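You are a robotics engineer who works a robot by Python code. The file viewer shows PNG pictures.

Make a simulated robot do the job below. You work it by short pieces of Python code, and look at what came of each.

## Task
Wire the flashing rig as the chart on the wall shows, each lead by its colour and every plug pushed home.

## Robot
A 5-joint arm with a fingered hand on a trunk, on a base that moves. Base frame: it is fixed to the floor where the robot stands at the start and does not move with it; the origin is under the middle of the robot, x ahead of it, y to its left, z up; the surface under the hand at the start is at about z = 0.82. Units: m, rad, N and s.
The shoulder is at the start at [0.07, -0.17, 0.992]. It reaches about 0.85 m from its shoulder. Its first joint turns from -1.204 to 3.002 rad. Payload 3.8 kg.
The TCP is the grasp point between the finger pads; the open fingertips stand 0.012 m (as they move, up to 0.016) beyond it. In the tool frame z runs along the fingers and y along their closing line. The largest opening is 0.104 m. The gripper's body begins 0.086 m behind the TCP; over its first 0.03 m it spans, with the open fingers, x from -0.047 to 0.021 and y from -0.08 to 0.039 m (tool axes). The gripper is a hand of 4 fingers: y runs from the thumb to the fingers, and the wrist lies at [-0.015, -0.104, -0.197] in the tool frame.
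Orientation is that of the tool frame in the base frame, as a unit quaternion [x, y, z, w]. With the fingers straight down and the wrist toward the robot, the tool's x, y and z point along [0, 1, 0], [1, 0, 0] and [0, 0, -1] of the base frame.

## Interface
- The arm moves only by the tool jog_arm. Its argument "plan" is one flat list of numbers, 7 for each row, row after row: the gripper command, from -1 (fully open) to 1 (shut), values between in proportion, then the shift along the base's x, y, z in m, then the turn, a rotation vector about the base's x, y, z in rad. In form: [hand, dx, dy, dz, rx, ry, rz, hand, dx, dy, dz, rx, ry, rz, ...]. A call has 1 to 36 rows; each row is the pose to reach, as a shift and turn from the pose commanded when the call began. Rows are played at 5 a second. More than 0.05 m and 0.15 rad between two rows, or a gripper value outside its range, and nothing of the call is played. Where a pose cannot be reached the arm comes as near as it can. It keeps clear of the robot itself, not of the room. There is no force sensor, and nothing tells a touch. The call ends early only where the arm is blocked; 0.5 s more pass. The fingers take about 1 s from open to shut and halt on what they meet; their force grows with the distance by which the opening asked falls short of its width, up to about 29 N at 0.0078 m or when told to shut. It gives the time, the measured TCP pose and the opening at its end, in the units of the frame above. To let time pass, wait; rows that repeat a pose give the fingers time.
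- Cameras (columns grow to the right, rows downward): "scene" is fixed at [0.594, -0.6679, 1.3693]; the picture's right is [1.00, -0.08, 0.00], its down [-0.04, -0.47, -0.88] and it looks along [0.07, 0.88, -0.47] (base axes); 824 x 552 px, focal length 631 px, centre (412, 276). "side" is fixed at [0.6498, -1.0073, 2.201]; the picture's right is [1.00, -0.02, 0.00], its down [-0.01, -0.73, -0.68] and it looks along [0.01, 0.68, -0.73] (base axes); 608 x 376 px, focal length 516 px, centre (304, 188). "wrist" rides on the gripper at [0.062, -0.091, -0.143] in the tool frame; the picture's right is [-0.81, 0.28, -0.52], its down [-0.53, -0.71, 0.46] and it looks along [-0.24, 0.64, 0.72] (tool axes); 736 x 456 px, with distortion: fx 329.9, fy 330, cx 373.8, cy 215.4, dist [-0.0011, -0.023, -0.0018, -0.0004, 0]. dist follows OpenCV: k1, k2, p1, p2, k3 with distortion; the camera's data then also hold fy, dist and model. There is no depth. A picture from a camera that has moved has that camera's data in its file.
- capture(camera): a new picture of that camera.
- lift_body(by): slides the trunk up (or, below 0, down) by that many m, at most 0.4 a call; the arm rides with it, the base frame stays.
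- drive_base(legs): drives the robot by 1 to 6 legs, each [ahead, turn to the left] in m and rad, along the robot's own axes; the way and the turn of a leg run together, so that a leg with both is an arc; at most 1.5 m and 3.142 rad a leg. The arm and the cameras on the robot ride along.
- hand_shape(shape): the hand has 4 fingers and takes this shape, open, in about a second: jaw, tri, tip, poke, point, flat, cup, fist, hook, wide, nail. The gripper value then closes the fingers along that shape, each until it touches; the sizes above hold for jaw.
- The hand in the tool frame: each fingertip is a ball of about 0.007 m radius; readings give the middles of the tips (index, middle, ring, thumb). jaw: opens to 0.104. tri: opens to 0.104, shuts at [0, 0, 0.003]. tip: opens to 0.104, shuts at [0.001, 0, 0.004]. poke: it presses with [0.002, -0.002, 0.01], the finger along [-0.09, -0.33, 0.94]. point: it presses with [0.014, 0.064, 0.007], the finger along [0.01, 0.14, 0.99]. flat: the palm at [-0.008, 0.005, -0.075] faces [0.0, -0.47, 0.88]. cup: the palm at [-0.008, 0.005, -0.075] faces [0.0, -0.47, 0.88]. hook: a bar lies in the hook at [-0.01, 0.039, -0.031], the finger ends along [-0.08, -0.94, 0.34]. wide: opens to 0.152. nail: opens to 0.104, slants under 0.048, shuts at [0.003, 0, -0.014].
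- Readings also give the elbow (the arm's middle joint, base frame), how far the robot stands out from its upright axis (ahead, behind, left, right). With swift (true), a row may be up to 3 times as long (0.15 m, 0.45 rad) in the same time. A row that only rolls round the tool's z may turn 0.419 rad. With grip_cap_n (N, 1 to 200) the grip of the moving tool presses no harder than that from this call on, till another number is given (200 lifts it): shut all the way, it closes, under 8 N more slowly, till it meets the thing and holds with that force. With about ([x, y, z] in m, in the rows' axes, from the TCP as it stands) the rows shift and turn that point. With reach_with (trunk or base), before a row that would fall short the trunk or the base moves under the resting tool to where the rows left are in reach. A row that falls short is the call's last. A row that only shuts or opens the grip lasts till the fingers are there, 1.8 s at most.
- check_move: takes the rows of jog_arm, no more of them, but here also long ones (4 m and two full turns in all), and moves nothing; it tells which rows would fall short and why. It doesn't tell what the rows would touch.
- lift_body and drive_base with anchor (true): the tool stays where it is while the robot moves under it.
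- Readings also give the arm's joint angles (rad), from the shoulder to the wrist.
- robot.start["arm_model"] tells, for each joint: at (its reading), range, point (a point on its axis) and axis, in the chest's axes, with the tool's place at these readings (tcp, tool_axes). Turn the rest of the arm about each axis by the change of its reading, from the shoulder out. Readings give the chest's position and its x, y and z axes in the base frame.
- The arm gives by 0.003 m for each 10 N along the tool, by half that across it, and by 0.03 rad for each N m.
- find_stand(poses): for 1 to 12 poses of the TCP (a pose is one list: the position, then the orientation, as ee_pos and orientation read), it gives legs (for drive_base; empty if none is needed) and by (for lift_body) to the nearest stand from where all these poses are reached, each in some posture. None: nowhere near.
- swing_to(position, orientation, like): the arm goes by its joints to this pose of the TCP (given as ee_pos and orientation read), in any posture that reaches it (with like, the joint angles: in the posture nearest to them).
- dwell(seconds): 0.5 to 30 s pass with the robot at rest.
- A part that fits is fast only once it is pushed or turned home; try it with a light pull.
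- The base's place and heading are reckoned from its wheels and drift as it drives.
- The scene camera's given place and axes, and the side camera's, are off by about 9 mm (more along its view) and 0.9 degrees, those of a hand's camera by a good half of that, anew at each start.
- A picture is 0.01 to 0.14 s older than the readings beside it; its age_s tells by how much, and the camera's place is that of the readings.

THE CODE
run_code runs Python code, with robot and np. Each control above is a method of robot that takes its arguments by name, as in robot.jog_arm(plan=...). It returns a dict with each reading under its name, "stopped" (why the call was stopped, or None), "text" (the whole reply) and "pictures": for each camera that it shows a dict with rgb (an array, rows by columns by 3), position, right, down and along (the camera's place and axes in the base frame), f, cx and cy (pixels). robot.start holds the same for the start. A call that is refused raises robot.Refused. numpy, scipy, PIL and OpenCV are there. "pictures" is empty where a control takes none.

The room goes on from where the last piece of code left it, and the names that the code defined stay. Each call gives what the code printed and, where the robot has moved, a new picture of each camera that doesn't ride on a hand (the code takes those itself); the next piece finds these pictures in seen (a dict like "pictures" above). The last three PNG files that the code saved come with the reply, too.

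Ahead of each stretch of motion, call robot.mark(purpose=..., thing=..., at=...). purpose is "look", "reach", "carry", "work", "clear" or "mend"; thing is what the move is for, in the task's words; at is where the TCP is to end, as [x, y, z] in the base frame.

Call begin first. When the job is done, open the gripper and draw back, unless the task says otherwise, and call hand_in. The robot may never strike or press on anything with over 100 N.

Request:
begin()

```text
The code runs in /workdir/runs/start0.
t: 0.0
ee_pos: [0.5808, -0.1442, 1.2654]
orientation: [0.707, 0.707, -0.001, -0.001]
finger_gap: 0.1037
shape: jaw
fingertips: [[0.0067, 0.0573, 0.0036], [-0.0108, 0.0588, 0.0041], [-0.0281, 0.0591, 0.0006], [-0.0004, -0.0581, 0.0016]]
joint angles: [2.241, -0.016, 0.0, 0.414, 0.0, -2.011, 0.016]
elbow: [0.3168, -0.1619, 1.2247]
trunk travel left (down, up): [-0.445, 0.495]
robot x, y, heading: [-0.0002, 0.0062, -0.002]
stands out: [0.657, 0.272, 0.309, 0.309]
chest position: [-0.0003, 0.0004, 0.9925]
chest axes: [[1.0, 0.0, -0.0001], [0.0, 1.0, 0.0001], [0.0001, -0.0001, 1.0]]
at 0 s; pictures: scene, side
```

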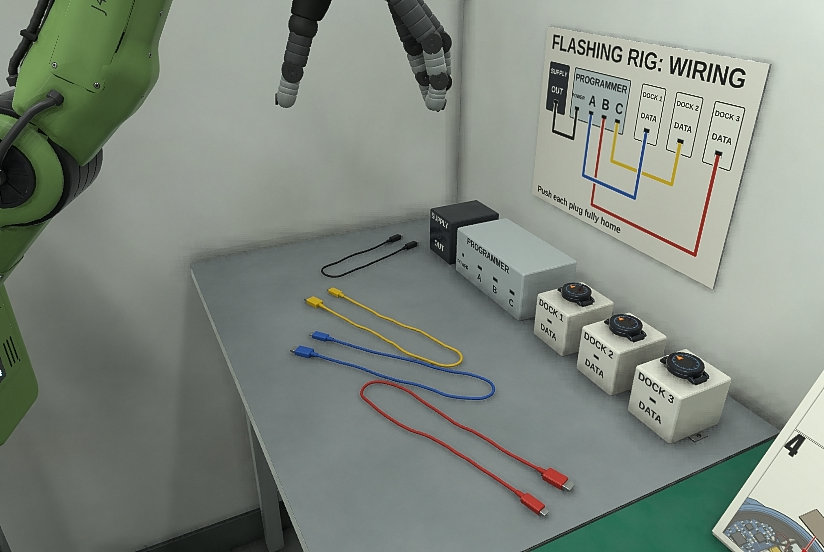

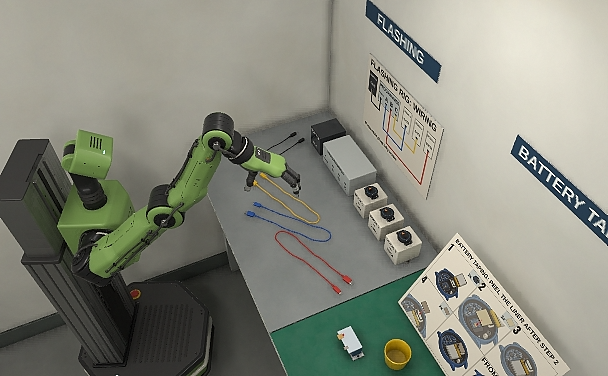

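```python
import numpy as np, cv2
from PIL import Image
print({k:(v if k!='pictures' else list(v.keys())) for k,v in robot.start.items()})
for k,p in robot.start['pictures'].items():
    print(k,{a:b for a,b in p.items() if a!='rgb'})
    Image.fromarray(p['rgb']).save(f'{k}0.png')
r=robot.capture(camera='wrist')
print(r.keys())
p=r['pictures']['wrist']
print({a:b for a,b in p.items() if a!='rgb'})
w0=p
Image.fromarray(p['rgb']).resize((1472,912),Image.LANCZOS).save('w0.png')
s=robot.start['pictures']['scene']['rgb']
Image.fromarray(s[10:300,520:790]).resize((1080,1160),Image.LANCZOS).save('a.png')
Image.fromarray(s[190:530,280:750]).resize((1410,1020),Image.LANCZOS).save('b.png')
```

```text
{'stopped': None, 'text': 't: 0.0\nee_pos: [0.5808, -0.1442, 1.2654]\norientation: [0.707, 0.707, -0.001, -0.001]\nfinger_gap: 0.1037\nshape: jaw\nfingertips: [[0.0067, 0.0573, 0.0036], [-0.0108, 0.0588, 0.0041], [-0.0281, 0.0591, 0.0006], [-0.0004, -0.0581, 0.0016]]\njoint angles: [2.241, -0.016, 0.0, 0.414, 0.0, -2.011, 0.016]\nelbow: [0.3168, -0.1619, 1.2247]\ntrunk travel left (down, up): [-0.445, 0.495]\nrobot x, y, heading: [-0.0002, 0.0062, -0.002]\nstands out: [0.657, 0.272, 0.309, 0.309]\nchest position: [-0.0003, 0.0004, 0.9925]\nchest axes: [[1.0, 0.0, -0.0001], [0.0, 1.0, 0.0001], [0.0001, -0.0001, 1.0]]', 't': 0.0, 'ee_pos': [0.5808, -0.1442, 1.2654], 'orientation': [0.707, 0.707, -0.001, -0.001], 'finger_gap': 0.1037, 'shape': 'jaw', 'fingertips': [[0.0067, 0.0573, 0.0036], [-0.0108, 0.0588, 0.0041], [-0.0281, 0.0591, 0.0006], [-0.0004, -0.0581, 0.0016]], 'joint angles': [2.241, -0.016, 0.0, 0.414, 0.0, -2.011, 0.016], 'elbow': [0.3168, -0.1619, 1.2247], 'trunk travel left (down, up)': [-0.445, 0.495], 'robot x, y, heading': [-0.0002, 0.0062, -0.002], 'stands out': [0.657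, 0.272, 0.309, 0.309], 'chest position': [-0.0003, 0.0004, 0.9925], 'chest axes': [[1.0, 0.0, -0.0001], [0.0, 1.0, 0.0001], [0.0001, -0.0001, 1.0]], 'pictures': ['scene', 'wrist', 'side'], 'arm_model': {'at': [2.24153, -0.01623, 0.0, 0.41434, 0.0, -2.0101, 0.01606], 'range': [[-1.15192, 2.96706], [-0.40143, 2.56563], [0.0, 0.0], [0.03491, 2.51327], [0.0, 0.0], [-2.00713, 2.00713], [-3.00197, 3.00197]], 'point': [[0.0699, -0.1003, 0.0001], [0.0699, -0.1695, 0.0001], [0.1497, -0.1678, 0.0634], [0.3175, -0.1639, 0.2343], [0.386, -0.1624, 0.3007], [0.476, -0.1595, 0.4711], [0.5091, -0.1596, 0.4272]], 'axis': [[0.0, -1.0, 0.0001], [0.6215, -0.0001, -0.7834], [0.0, 0.0, 0.0], [0.0127, -0.9999, 0.0102], [0.0, 0.0, 0.0], [0.0127, -0.9999, 0.0102], [0.6018, -0.0005, -0.7986]], 'slides': [False, False, False, False, False, False, False], 'tcp': [0.5805, -0.1446, 0.2739], 'tool_axes': [[0.0002, 1.0, -0.0005], [1.0, -0.0002, 0.0], [0.0, -0.0005, -1.0]]}}
scene {'position': array([ 0.594 , -0.6679,  1.3693]), 'right': array([ 0.997, -0.078,  0.   ]), 'down': array([-0.0367, -0.4692, -0.8823]), 'along': array([ 0.0689,  0.8796, -0.4706]), 'f': 631.4, 'cx': 412.0, 'cy': 276.0, 'age_s': 0.082}
wrist {'position': array([ 0.4916, -0.0831,  1.4095]), 'right': array([ 0.2766, -0.8101,  0.5169]), 'down': array([-0.7128, -0.5337, -0.4551]), 'along': array([ 0.6445, -0.2425, -0.7251]), 'f': 329.9, 'cx': 373.8, 'cy': 215.4, 'fy': 330.0, 'dist': array([-0.0011, -0.023 , -0.0018, -0.0004,  0.    ]), 'model': 'radial', 'age_s': 0.086}
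side {'position': array([ 0.6498, -1.0073,  2.201 ]), 'right': array([ 0.9999, -0.0173,  0.    ]), 'down': array([-0.0127, -0.7331, -0.68  ]), 'along': array([ 0.0118,  0.6799, -0.7332]), 'f': 516.5, 'cx': 304.0, 'cy': 188.0, 'age_s': 0.094}
dict_keys(['stopped', 'text', 'taken', 'pictures'])
{'position': array([ 0.4916, -0.0831,  1.4095]), 'right': array([ 0.2766, -0.8101,  0.5169]), 'down': array([-0.7128, -0.5337, -0.4551]), 'along': array([ 0.6445, -0.2425, -0.7251]), 'f': 329.9, 'cx': 373.8, 'cy': 215.4, 'fy': 330.0, 'dist': array([-0.0011, -0.023 , -0.0018, -0.0004,  0.    ]), 'model': 'radial', 'age_s': 0.086}
at 0 s; pictures: w0.png, a.png, b.png
```

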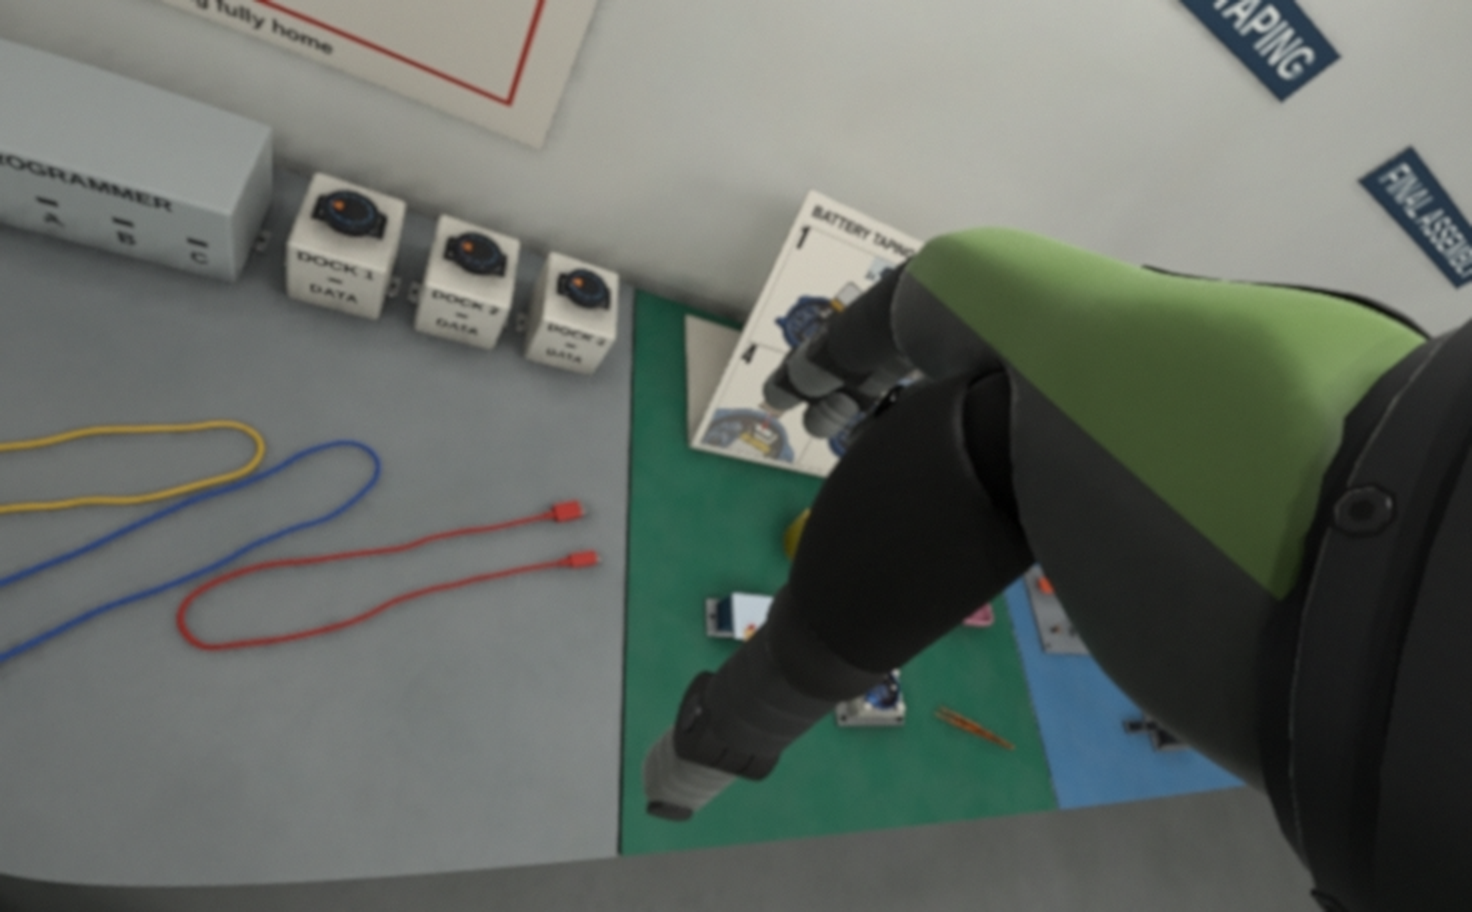

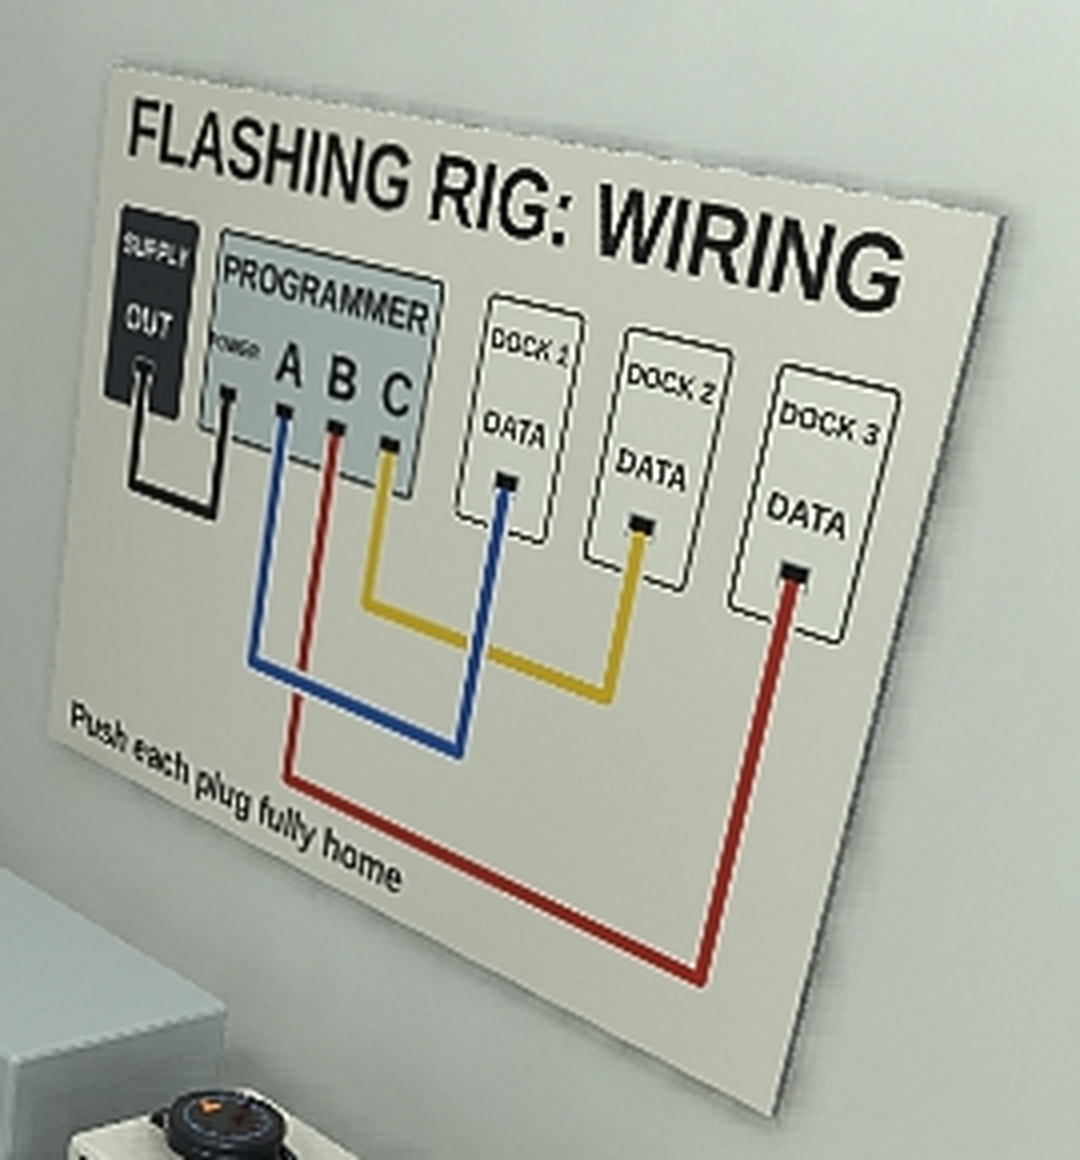

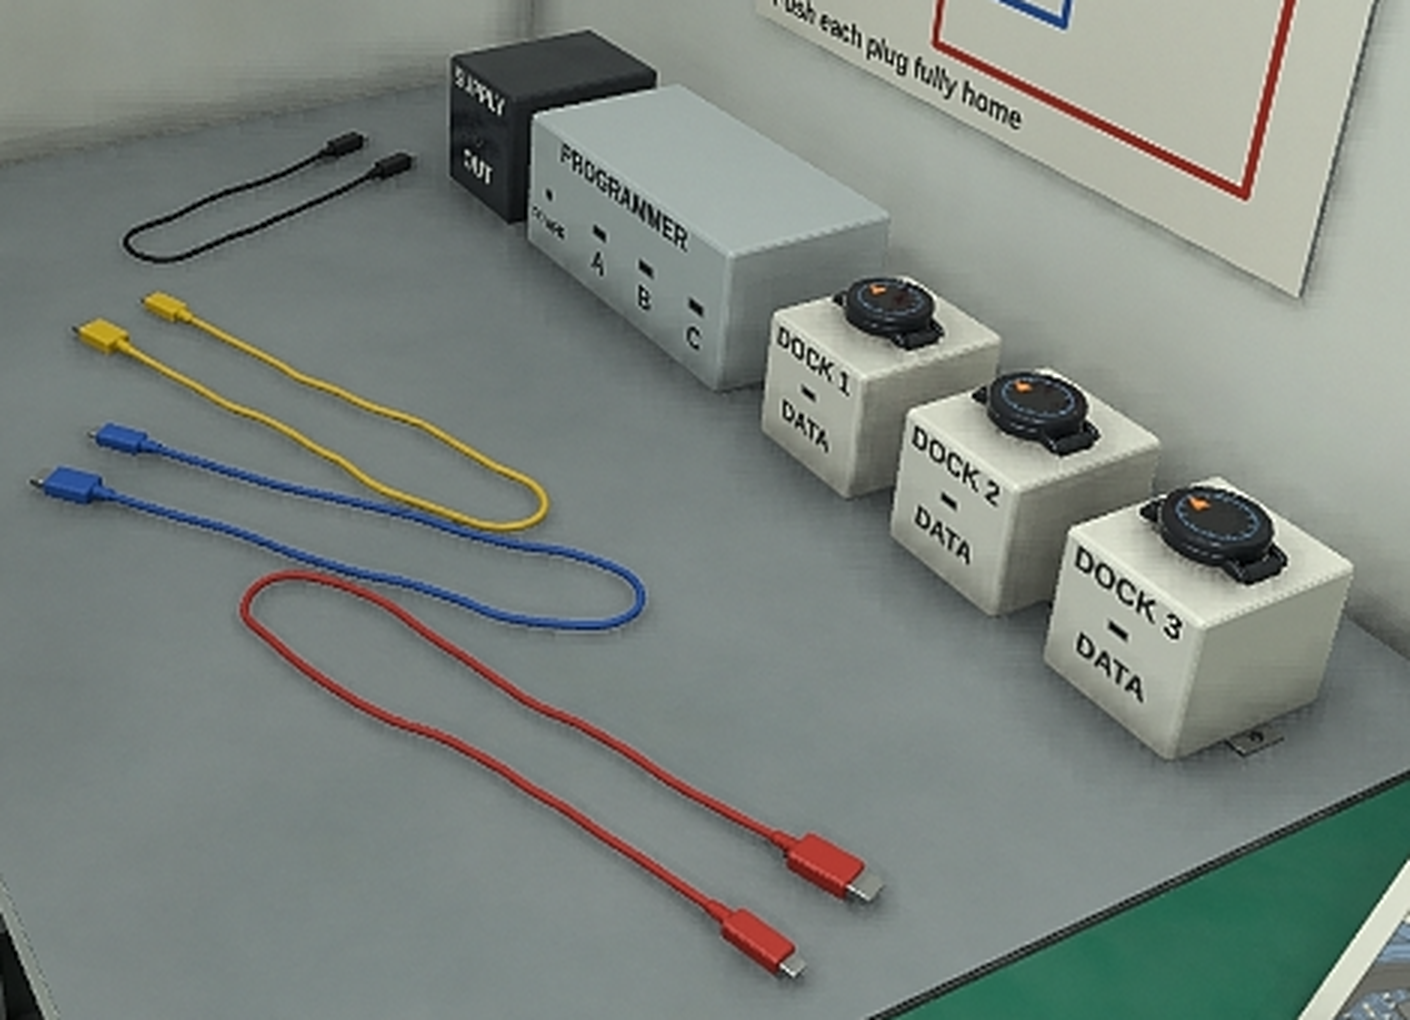

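```python
from scipy.spatial.transform import Rotation as Rot
from scipy.optimize import least_squares
np.set_printoptions(precision=4,suppress=True,linewidth=160)
def camR(p):
    R=np.array([p['right'],p['down'],p['along']],float).T
    u,s,vt=np.linalg.svd(R); return u@vt
def Kd(p):
    K=np.array([[p['f'],0,p['cx']],[0,p.get('fy',p['f']),p['cy']],[0,0,1.]])
    return K,np.array(p.get('dist',np.zeros(5)),float)
def ray(p,uv):
    K,d=Kd(p)
    n=cv2.undistortPoints(np.array([[uv]],float),K,d)[0,0]
    v=camR(p)@np.array([n[0],n[1],1.]); return np.array(p['position'],float),v/np.linalg.norm(v)
def proj(p,X):
    X=np.atleast_2d(np.array(X,float)); K,d=Kd(p)
    Xc=(X-p['position'])@camR(p)
    return cv2.projectPoints(Xc,np.zeros(3),np.zeros(3),K,d)[0][:,0,:]
def onz(p,uv,z):
    o,v=ray(p,uv); return o+v*(z-o[2])/v[2]
def tri(obs):
    A=np.zeros((3,3));b=np.zeros(3)
    for p,uv in obs:
        o,v=ray(p,uv);M=np.eye(3)-np.outer(v,v);A+=M;b+=M@o
    X=np.linalg.solve(A,b)
    return X,[np.round(proj(p,X)[0]-uv,1) for p,uv in obs]
def crop(p,box,s,name,grid=None,pts=None):
    rgb=p['rgb'] if isinstance(p,dict) else p
    x0,y0,x1,y1=[int(v) for v in box]
    x0=max(x0,0);y0=max(y0,0);x1=min(x1,rgb.shape[1]);y1=min(y1,rgb.shape[0])
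    im=cv2.resize(np.ascontiguousarray(rgb[y0:y1,x0:x1]),None,fx=s,fy=s,interpolation=cv2.INTER_CUBIC)
    if grid:
        for x in range((x0//grid+1)*grid,x1,grid):
            X=int((x-x0+.5)*s);cv2.line(im,(X,0),(X,8),(255,0,255),1);cv2.putText(im,str(x),(X-12,20),0,.4,(255,0,255),1)
        for y in range((y0//grid+1)*grid,y1,grid):
            Y=int((y-y0+.5)*s);cv2.line(im,(0,Y),(8,Y),(255,0,255),1);cv2.putText(im,str(y),(10,Y+4),0,.4,(255,0,255),1)
    if pts is not None:
        for u,v in pts: cv2.circle(im,(int((u-x0+.5)*s),int((v-y0+.5)*s)),2,(0,255,0),-1)
    if name: Image.fromarray(im).save(name)
    return im
S0=robot.start['pictures']['scene'];D0=robot.start['pictures']['side']
for n,uv in dict(blkA=(395,237),blkB=(411,245),yC=(335,292),yA=(314,302),bC=(320,336),bA=(304,352),rA=(555,478),rC=(533,504),
   tabcorner=(192,263),edge2=(312,551),supL=(431,248),supR=(451,264),prL=(456,270),prR=(519,320),d1L=(534,353),d1R=(562,356),d3L=(628,410),d3R=(670,443)).items():
    print(n,onz(S0,uv,0.824))
crop(S0,(370,195,540,330),8,'a.png',10)
crop(S0,(490,440,600,530),12,'b.png',10)
crop(D0,(230,100,440,310),6,'c.png',10)
```

```text
blkA [0.652  0.5255 0.824 ]
blkB [0.6822 0.4842 0.824 ]
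yC [0.5347 0.3024 0.824 ]
yA [0.5    0.2705 0.824 ]
bC [0.5154 0.1645 0.824 ]
bA [0.4937 0.1229 0.824 ]
rA [ 0.7989 -0.1523  0.824 ]
rC [ 0.7644 -0.1875  0.824 ]
tabcorner [0.2593 0.4366 0.824 ]
edge2 [ 0.527  -0.2293  0.824 ]
supL [0.721 0.467 0.824]
supR [0.7516 0.3939 0.824 ]
prL [0.7576 0.3686 0.824 ]
prR [0.8351 0.1865 0.824 ]
d1L [0.8364 0.0935 0.824 ]
d1R [0.8759 0.0827 0.824 ]
d3L [ 0.9273 -0.0435  0.824 ]
d3R [ 0.9554 -0.1074  0.824 ]
at 0 s; pictures: a.png, b.png, c.png
```

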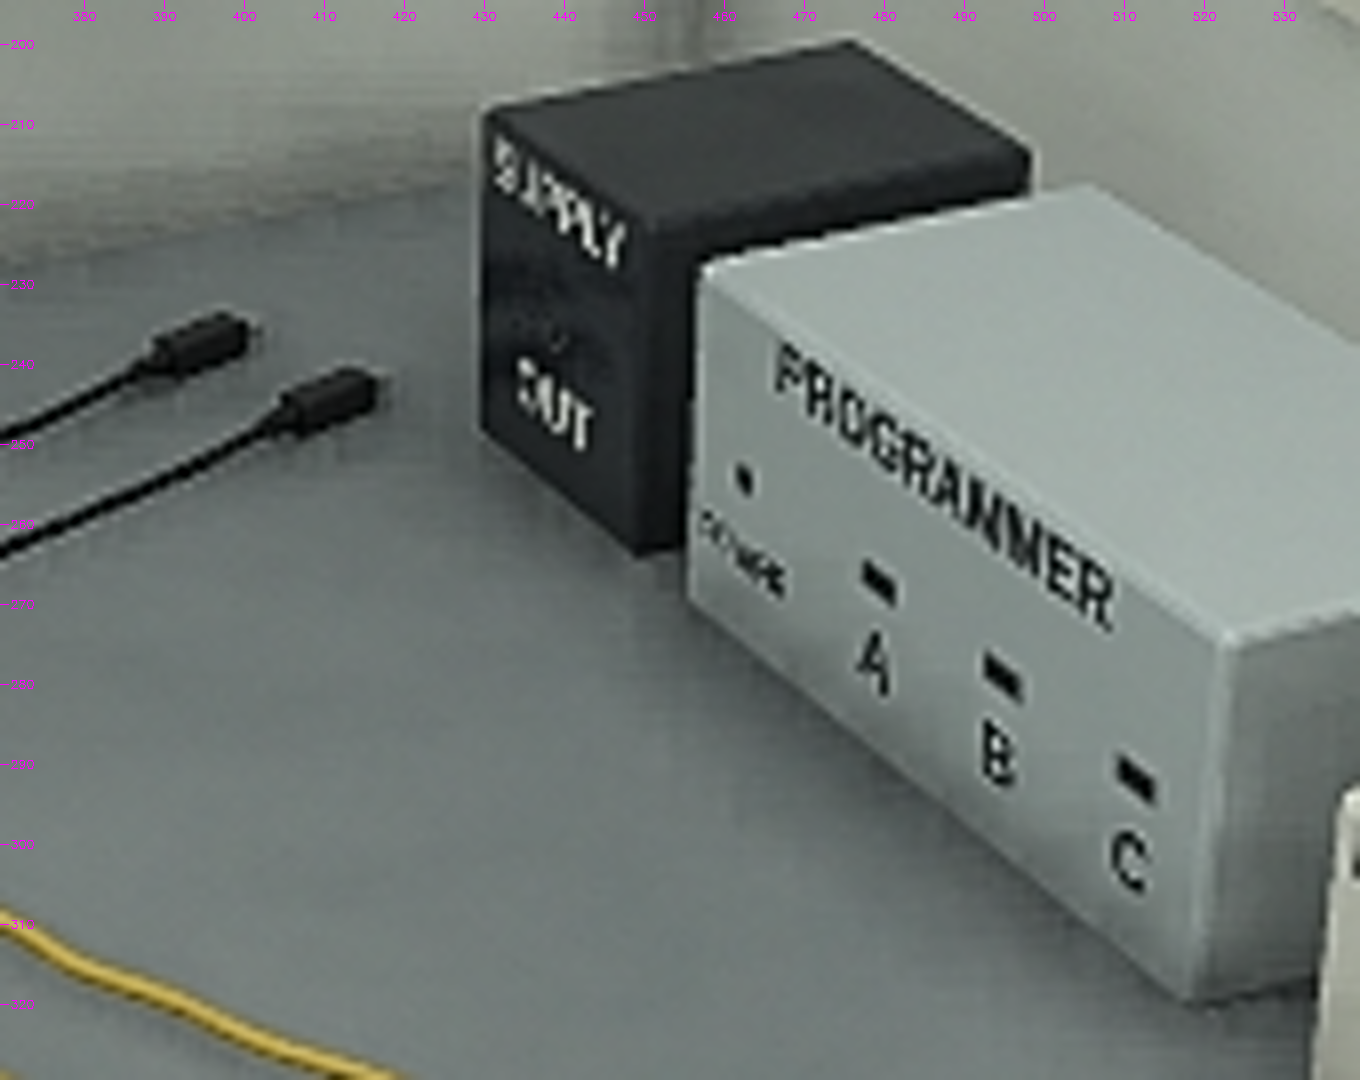

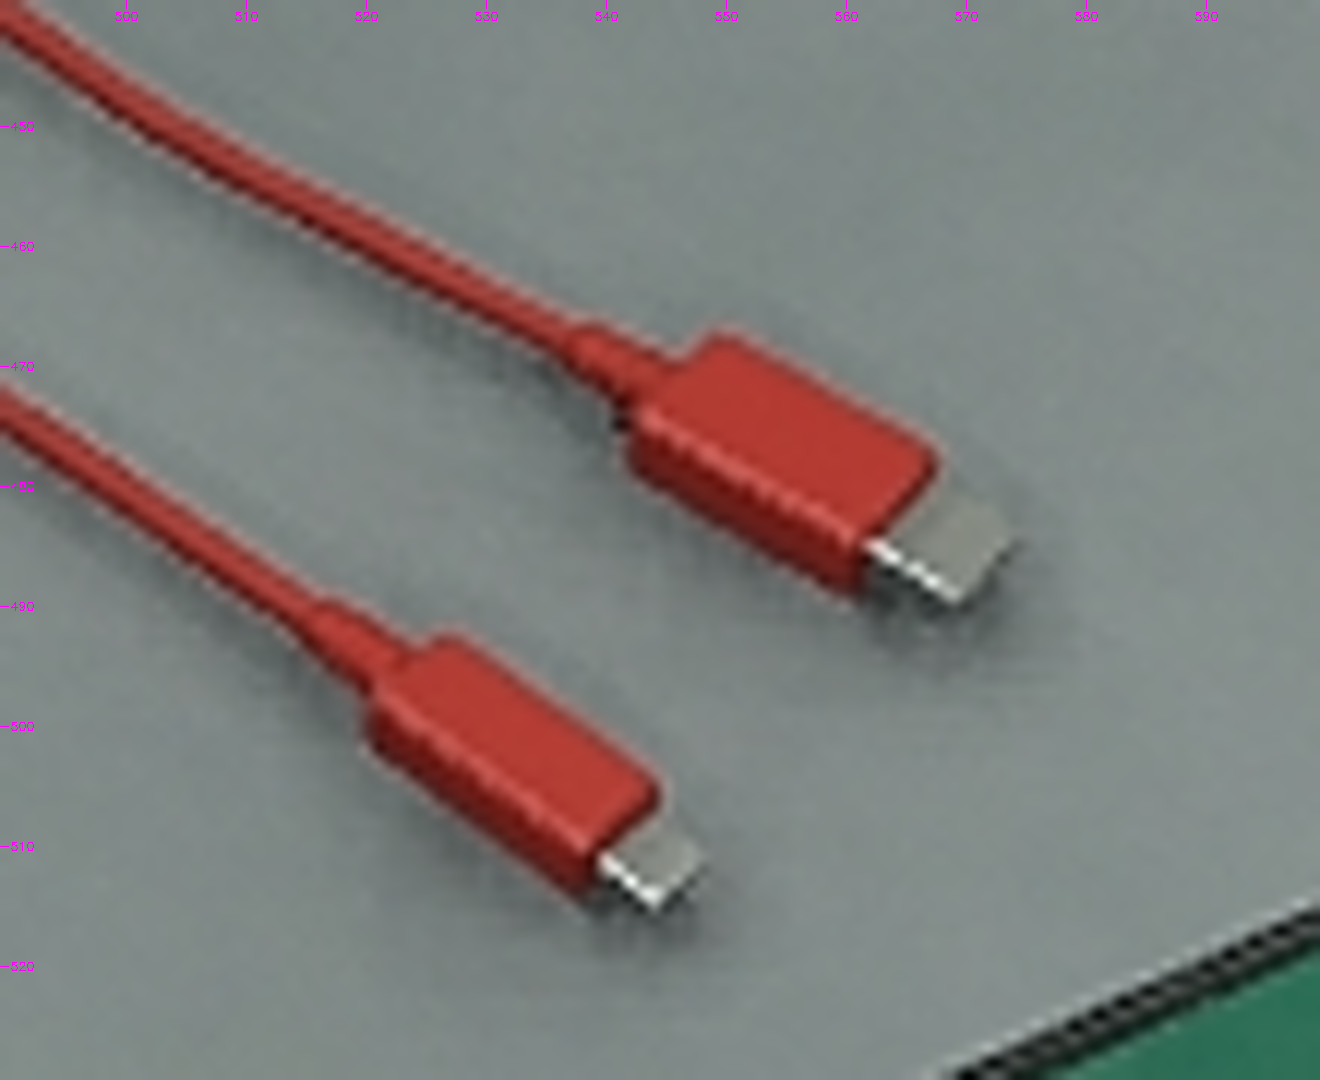

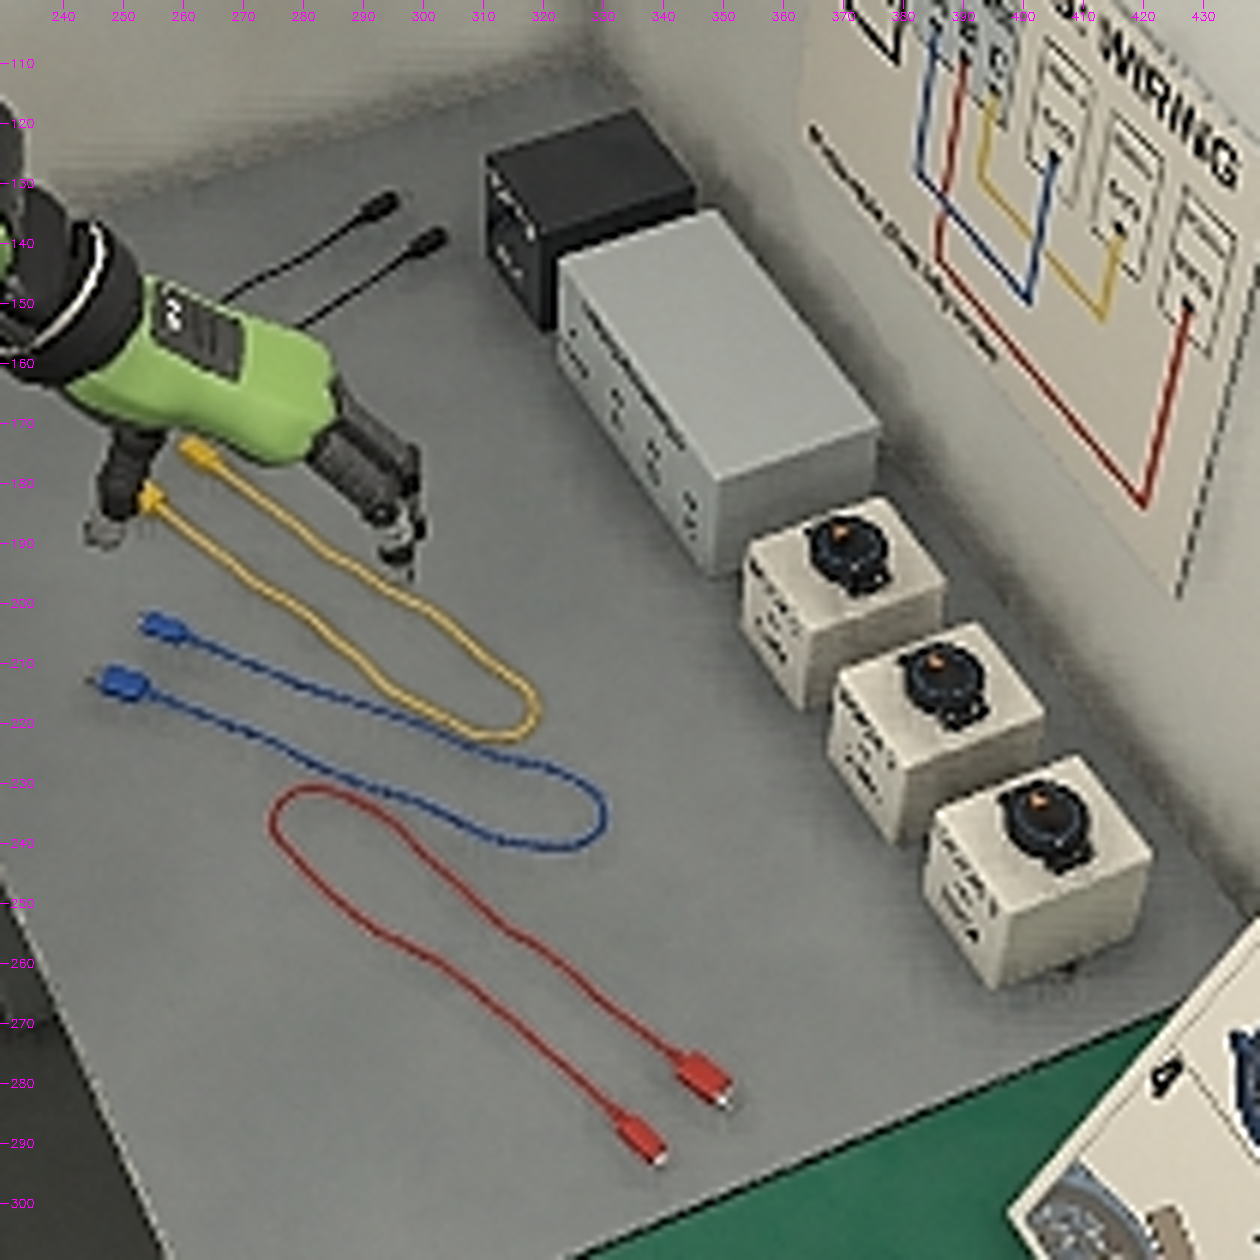

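```python
AM=robot.start['arm_model']
JI=[0,1,3,5,6]
q_at=np.array(AM['at'])[JI]; qlim=np.array(AM['range'])[JI]
PT=np.array(AM['point'])[JI]; AX=np.array(AM['axis'])[JI]; AX/=np.linalg.norm(AX,axis=1)[:,None]
def orth(R):
    u,s,vt=np.linalg.svd(R); return u@vt
TCP0=np.array(AM['tcp']); RT0=orth(np.array(AM['tool_axes']).T)
def rod(a,t):
    K=np.array([[0,-a[2],a[1]],[a[2],0,-a[0]],[-a[1],a[0],0]]); return np.eye(3)+np.sin(t)*K+(1-np.cos(t))*K@K
def Rz(t): return rod([0,0,1],t)
def fk(q,h=0.9925,base=(0,0,0),full=False):
    R=Rz(base[2]); t=np.array([base[0],base[1],h]); pts=[];axs=[]
    for i in range(5):
        pts.append(R@PT[i]+t); axs.append(R@AX[i])
        Ri=rod(AX[i],q[i]-q_at[i]); t=t+R@(PT[i]-Ri@PT[i]); R=R@Ri
    if full: return R@TCP0+t,R@RT0,np.array(pts),np.array(axs)
    return R@TCP0+t,R@RT0
print(fk(np.array(robot.start['joint angles'])[JI],full=True))
print(np.linalg.norm(PT[2]-PT[1]),np.linalg.norm(PT[3]-PT[2]))
for n,uv in dict(wall1=(0,350),wall2=(228,268),baseFR=(208,316),baseFL=(160,285),leg=(237,270)).items(): print(n,onz(D0,uv,0))
print('leg',onz(S0,(275,550),0.2))
pairs=dict(supTL=((429.8,208.3),(310.7,125.7)),supTR=((451,222.5),(320,139.5)),supBack=((476,199.5),(335.3,117.7)),prTL=((457,228),(322.8,142.7)),prTR=((523,274),(349.2,179.5)),prBR=((518.5,320),(347.8,195.5)),
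 d3BR=((670,443),(395,264)),d3TR=((679,400),(396.3,251.5)),rA=((554.5,475.5),(346.5,278.5)),rC=((532.5,501),(336.3,289)),bA=((303.5,350.5),(250,213.3)),yC=((335,291.5),(262.3,174.8)),k1=((394.5,237),(292.3,133.7)),k2=((410.7,244.2),(300.5,139.5)))
for n,(a,b) in pairs.items(): print(n,tri([(S0,a),(D0,b)]))
crop(D0,(0,100,330,376),4,'a.png',20)
crop(S0,(280,275,360,365),12,'b.png',10)
crop(S0,(520,270,750,460),6,'c.png',10)
```

```text
(array([ 0.5805, -0.1447,  1.2659]), array([[ 0.0003,  1.    , -0.0018],
       [ 1.    , -0.0003, -0.0004],
       [-0.0004, -0.0018, -1.    ]]), array([[ 0.0699, -0.1003,  0.9926],
       [ 0.0699, -0.1695,  0.9926],
       [ 0.3176, -0.164 ,  1.2267],
       [ 0.4763, -0.1596,  1.4633],
       [ 0.5094, -0.1597,  1.4194]]), array([[ 0.    , -1.    ,  0.0001],
       [ 0.6211, -0.0001, -0.7837],
       [ 0.0125, -0.9999,  0.0101],
       [ 0.0125, -0.9999,  0.0101],
       [ 0.6004, -0.0005, -0.7997]]))
0.34086179017308466 0.2849839469163131
wall1 [-0.7005  0.0628  0.    ]
wall2 [0.2894 0.486  0.    ]
baseFR [0.2173 0.2167 0.    ]
baseFL [-0.0388  0.3913  0.    ]
leg [0.336  0.4731 0.    ]
leg [0.3702 0.2814 0.2   ]
supTL (array([0.7145, 0.547 , 0.8796]), [array([-5.6, -1.1]), array([2.9, 0.7])])
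supTR (array([0.7472, 0.4594, 0.8846]), [array([-5.8, -1.3]), array([2.9, 0.8])])
supBack (array([0.8158, 0.5896, 0.8811]), [array([-6.5, -1.7]), array([3.4, 1.1])])
prTL (array([0.7576, 0.4488, 0.8773]), [array([-5.8, -1.4]), array([2.9, 0.9])])
prTR (array([0.8414, 0.2499, 0.8792]), [array([-6.3, -2.4]), array([2.8, 1.3])])
prBR (array([0.8434, 0.2593, 0.7834]), [array([-6.1, -2.6]), array([2.8, 1.4])])
d3BR (array([ 0.9711, -0.0599,  0.7932]), [array([-8.6, -8.2]), array([2.7, 3.5])])
d3TR (array([ 0.9659, -0.0632,  0.8671]), [array([-9.6, -8.1]), array([3. , 3.6])])
rA (array([ 0.8092, -0.1003,  0.7828]), [array([-6.5, -5.1]), array([2.2, 2.1])])
rC (array([ 0.7738, -0.1348,  0.7782]), [array([-6. , -4.8]), array([2. , 1.9])])
bA (array([0.4807, 0.1894, 0.7809]), [array([-2.5,  0.2]), array([ 1.1, -0.1])])
yC (array([0.5219, 0.3796, 0.7823]), [array([-4.3, -0.1]), array([2.1, 0.1])])
k1 (array([0.6421, 0.6028, 0.7912]), [array([-5.7, -0.8]), array([3.1, 0.5])])
k2 (array([0.6753, 0.5682, 0.789 ]), [array([-5.8, -1. ]), array([3.1, 0.6])])
at 0 s; pictures: a.png, b.png, c.png
```

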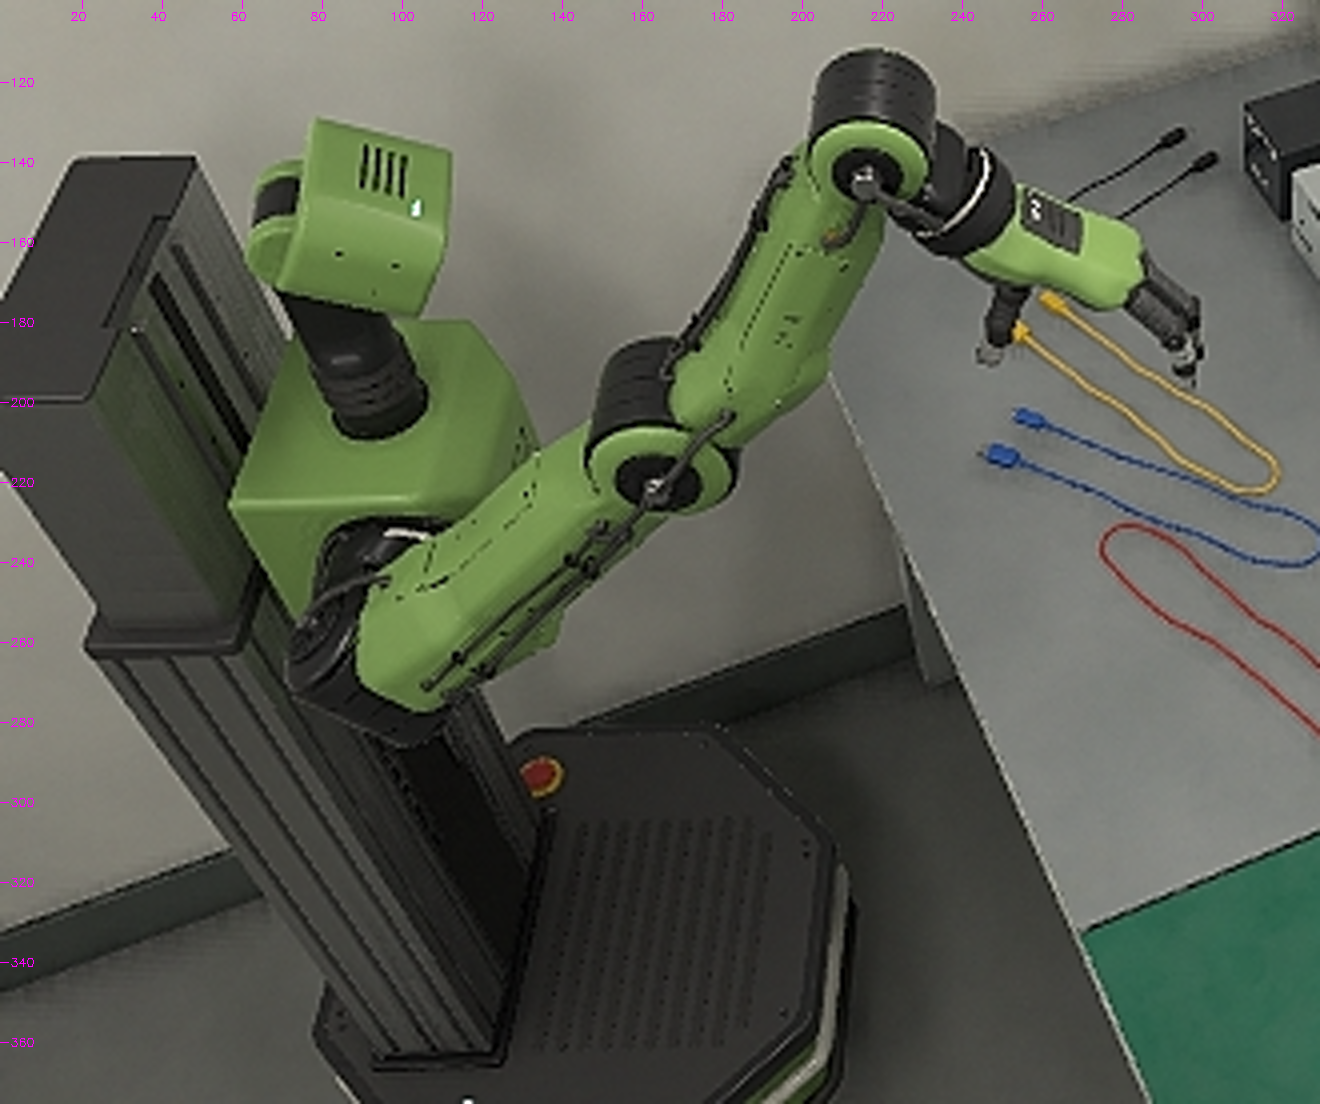

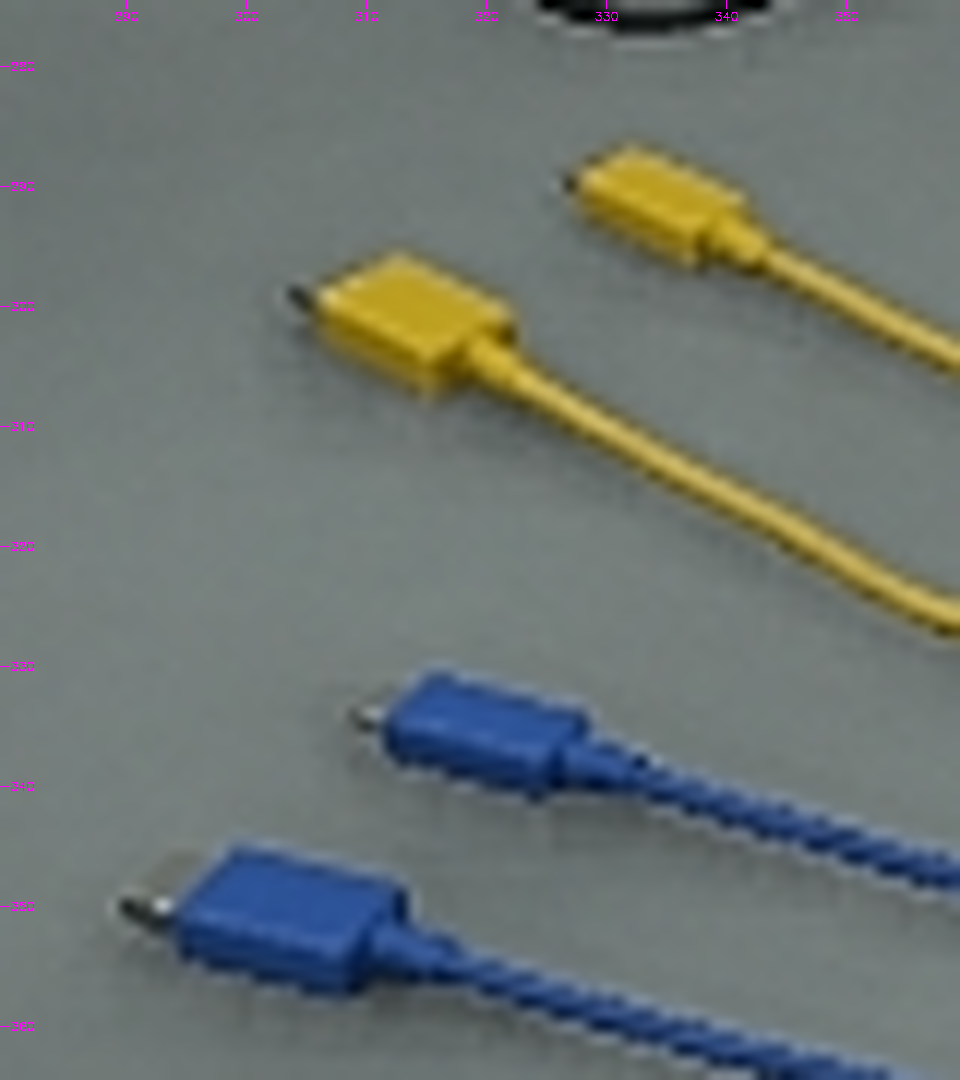

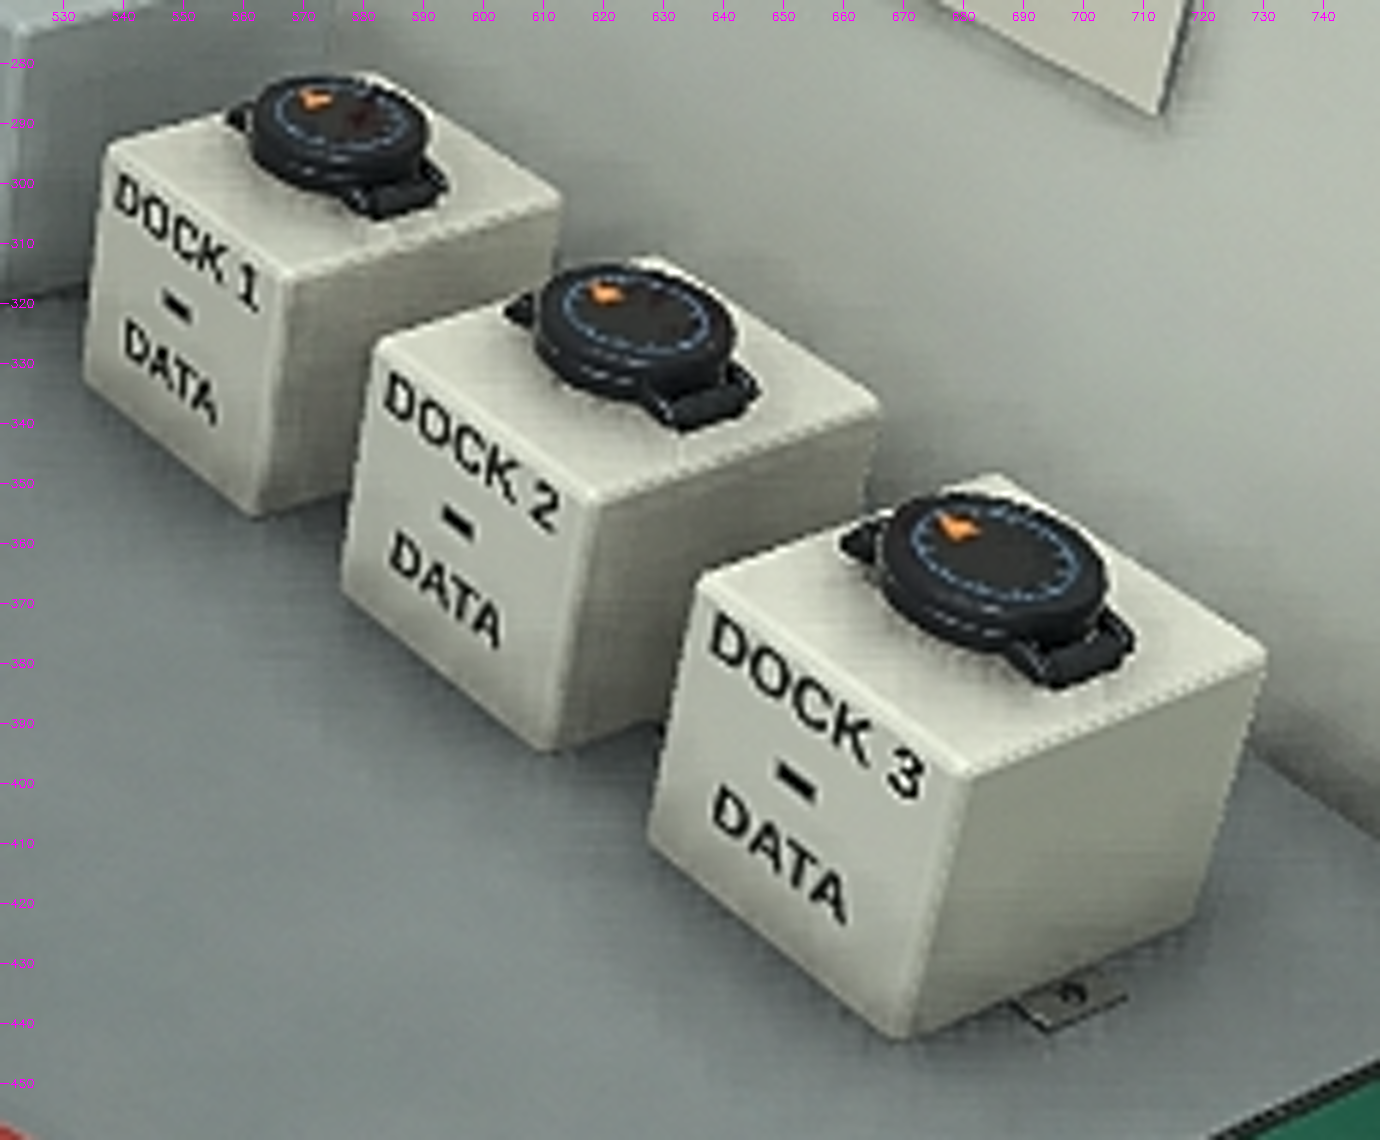

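```python
def pose_of(r): return np.array(r['ee_pos'],float),Rot.from_quat(r['orientation']).as_matrix()
p0,R0=pose_of(robot.start)
tips=p0+np.array(robot.start['fingertips'])@R0.T
print(proj(S0,tips),proj(D0,tips),proj(w0,tips))
a=crop(S0,(260,60,460,125),7,None,10,proj(S0,tips))
Image.fromarray(a).save('a.png')
crop(D0,(230,165,315,205),14,'b.png',10,proj(D0,tips))
crop(w0,(0,50,330,200),4,'c.png',10)
```

```text
[[415.1124  87.2972]
 [418.779   92.4238]
 [421.1576  92.5807]
 [272.0567  88.4794]] [[293.1942 188.5124]
 [293.8297 193.8727]
 [293.9645 198.1814]
 [246.3316 190.5812]] [[386.344  202.9638]
 [407.4725 216.0038]
 [430.7882 226.9995]
 [334.4899 395.0142]]
at 0 s; pictures: a.png, b.png, c.png
```

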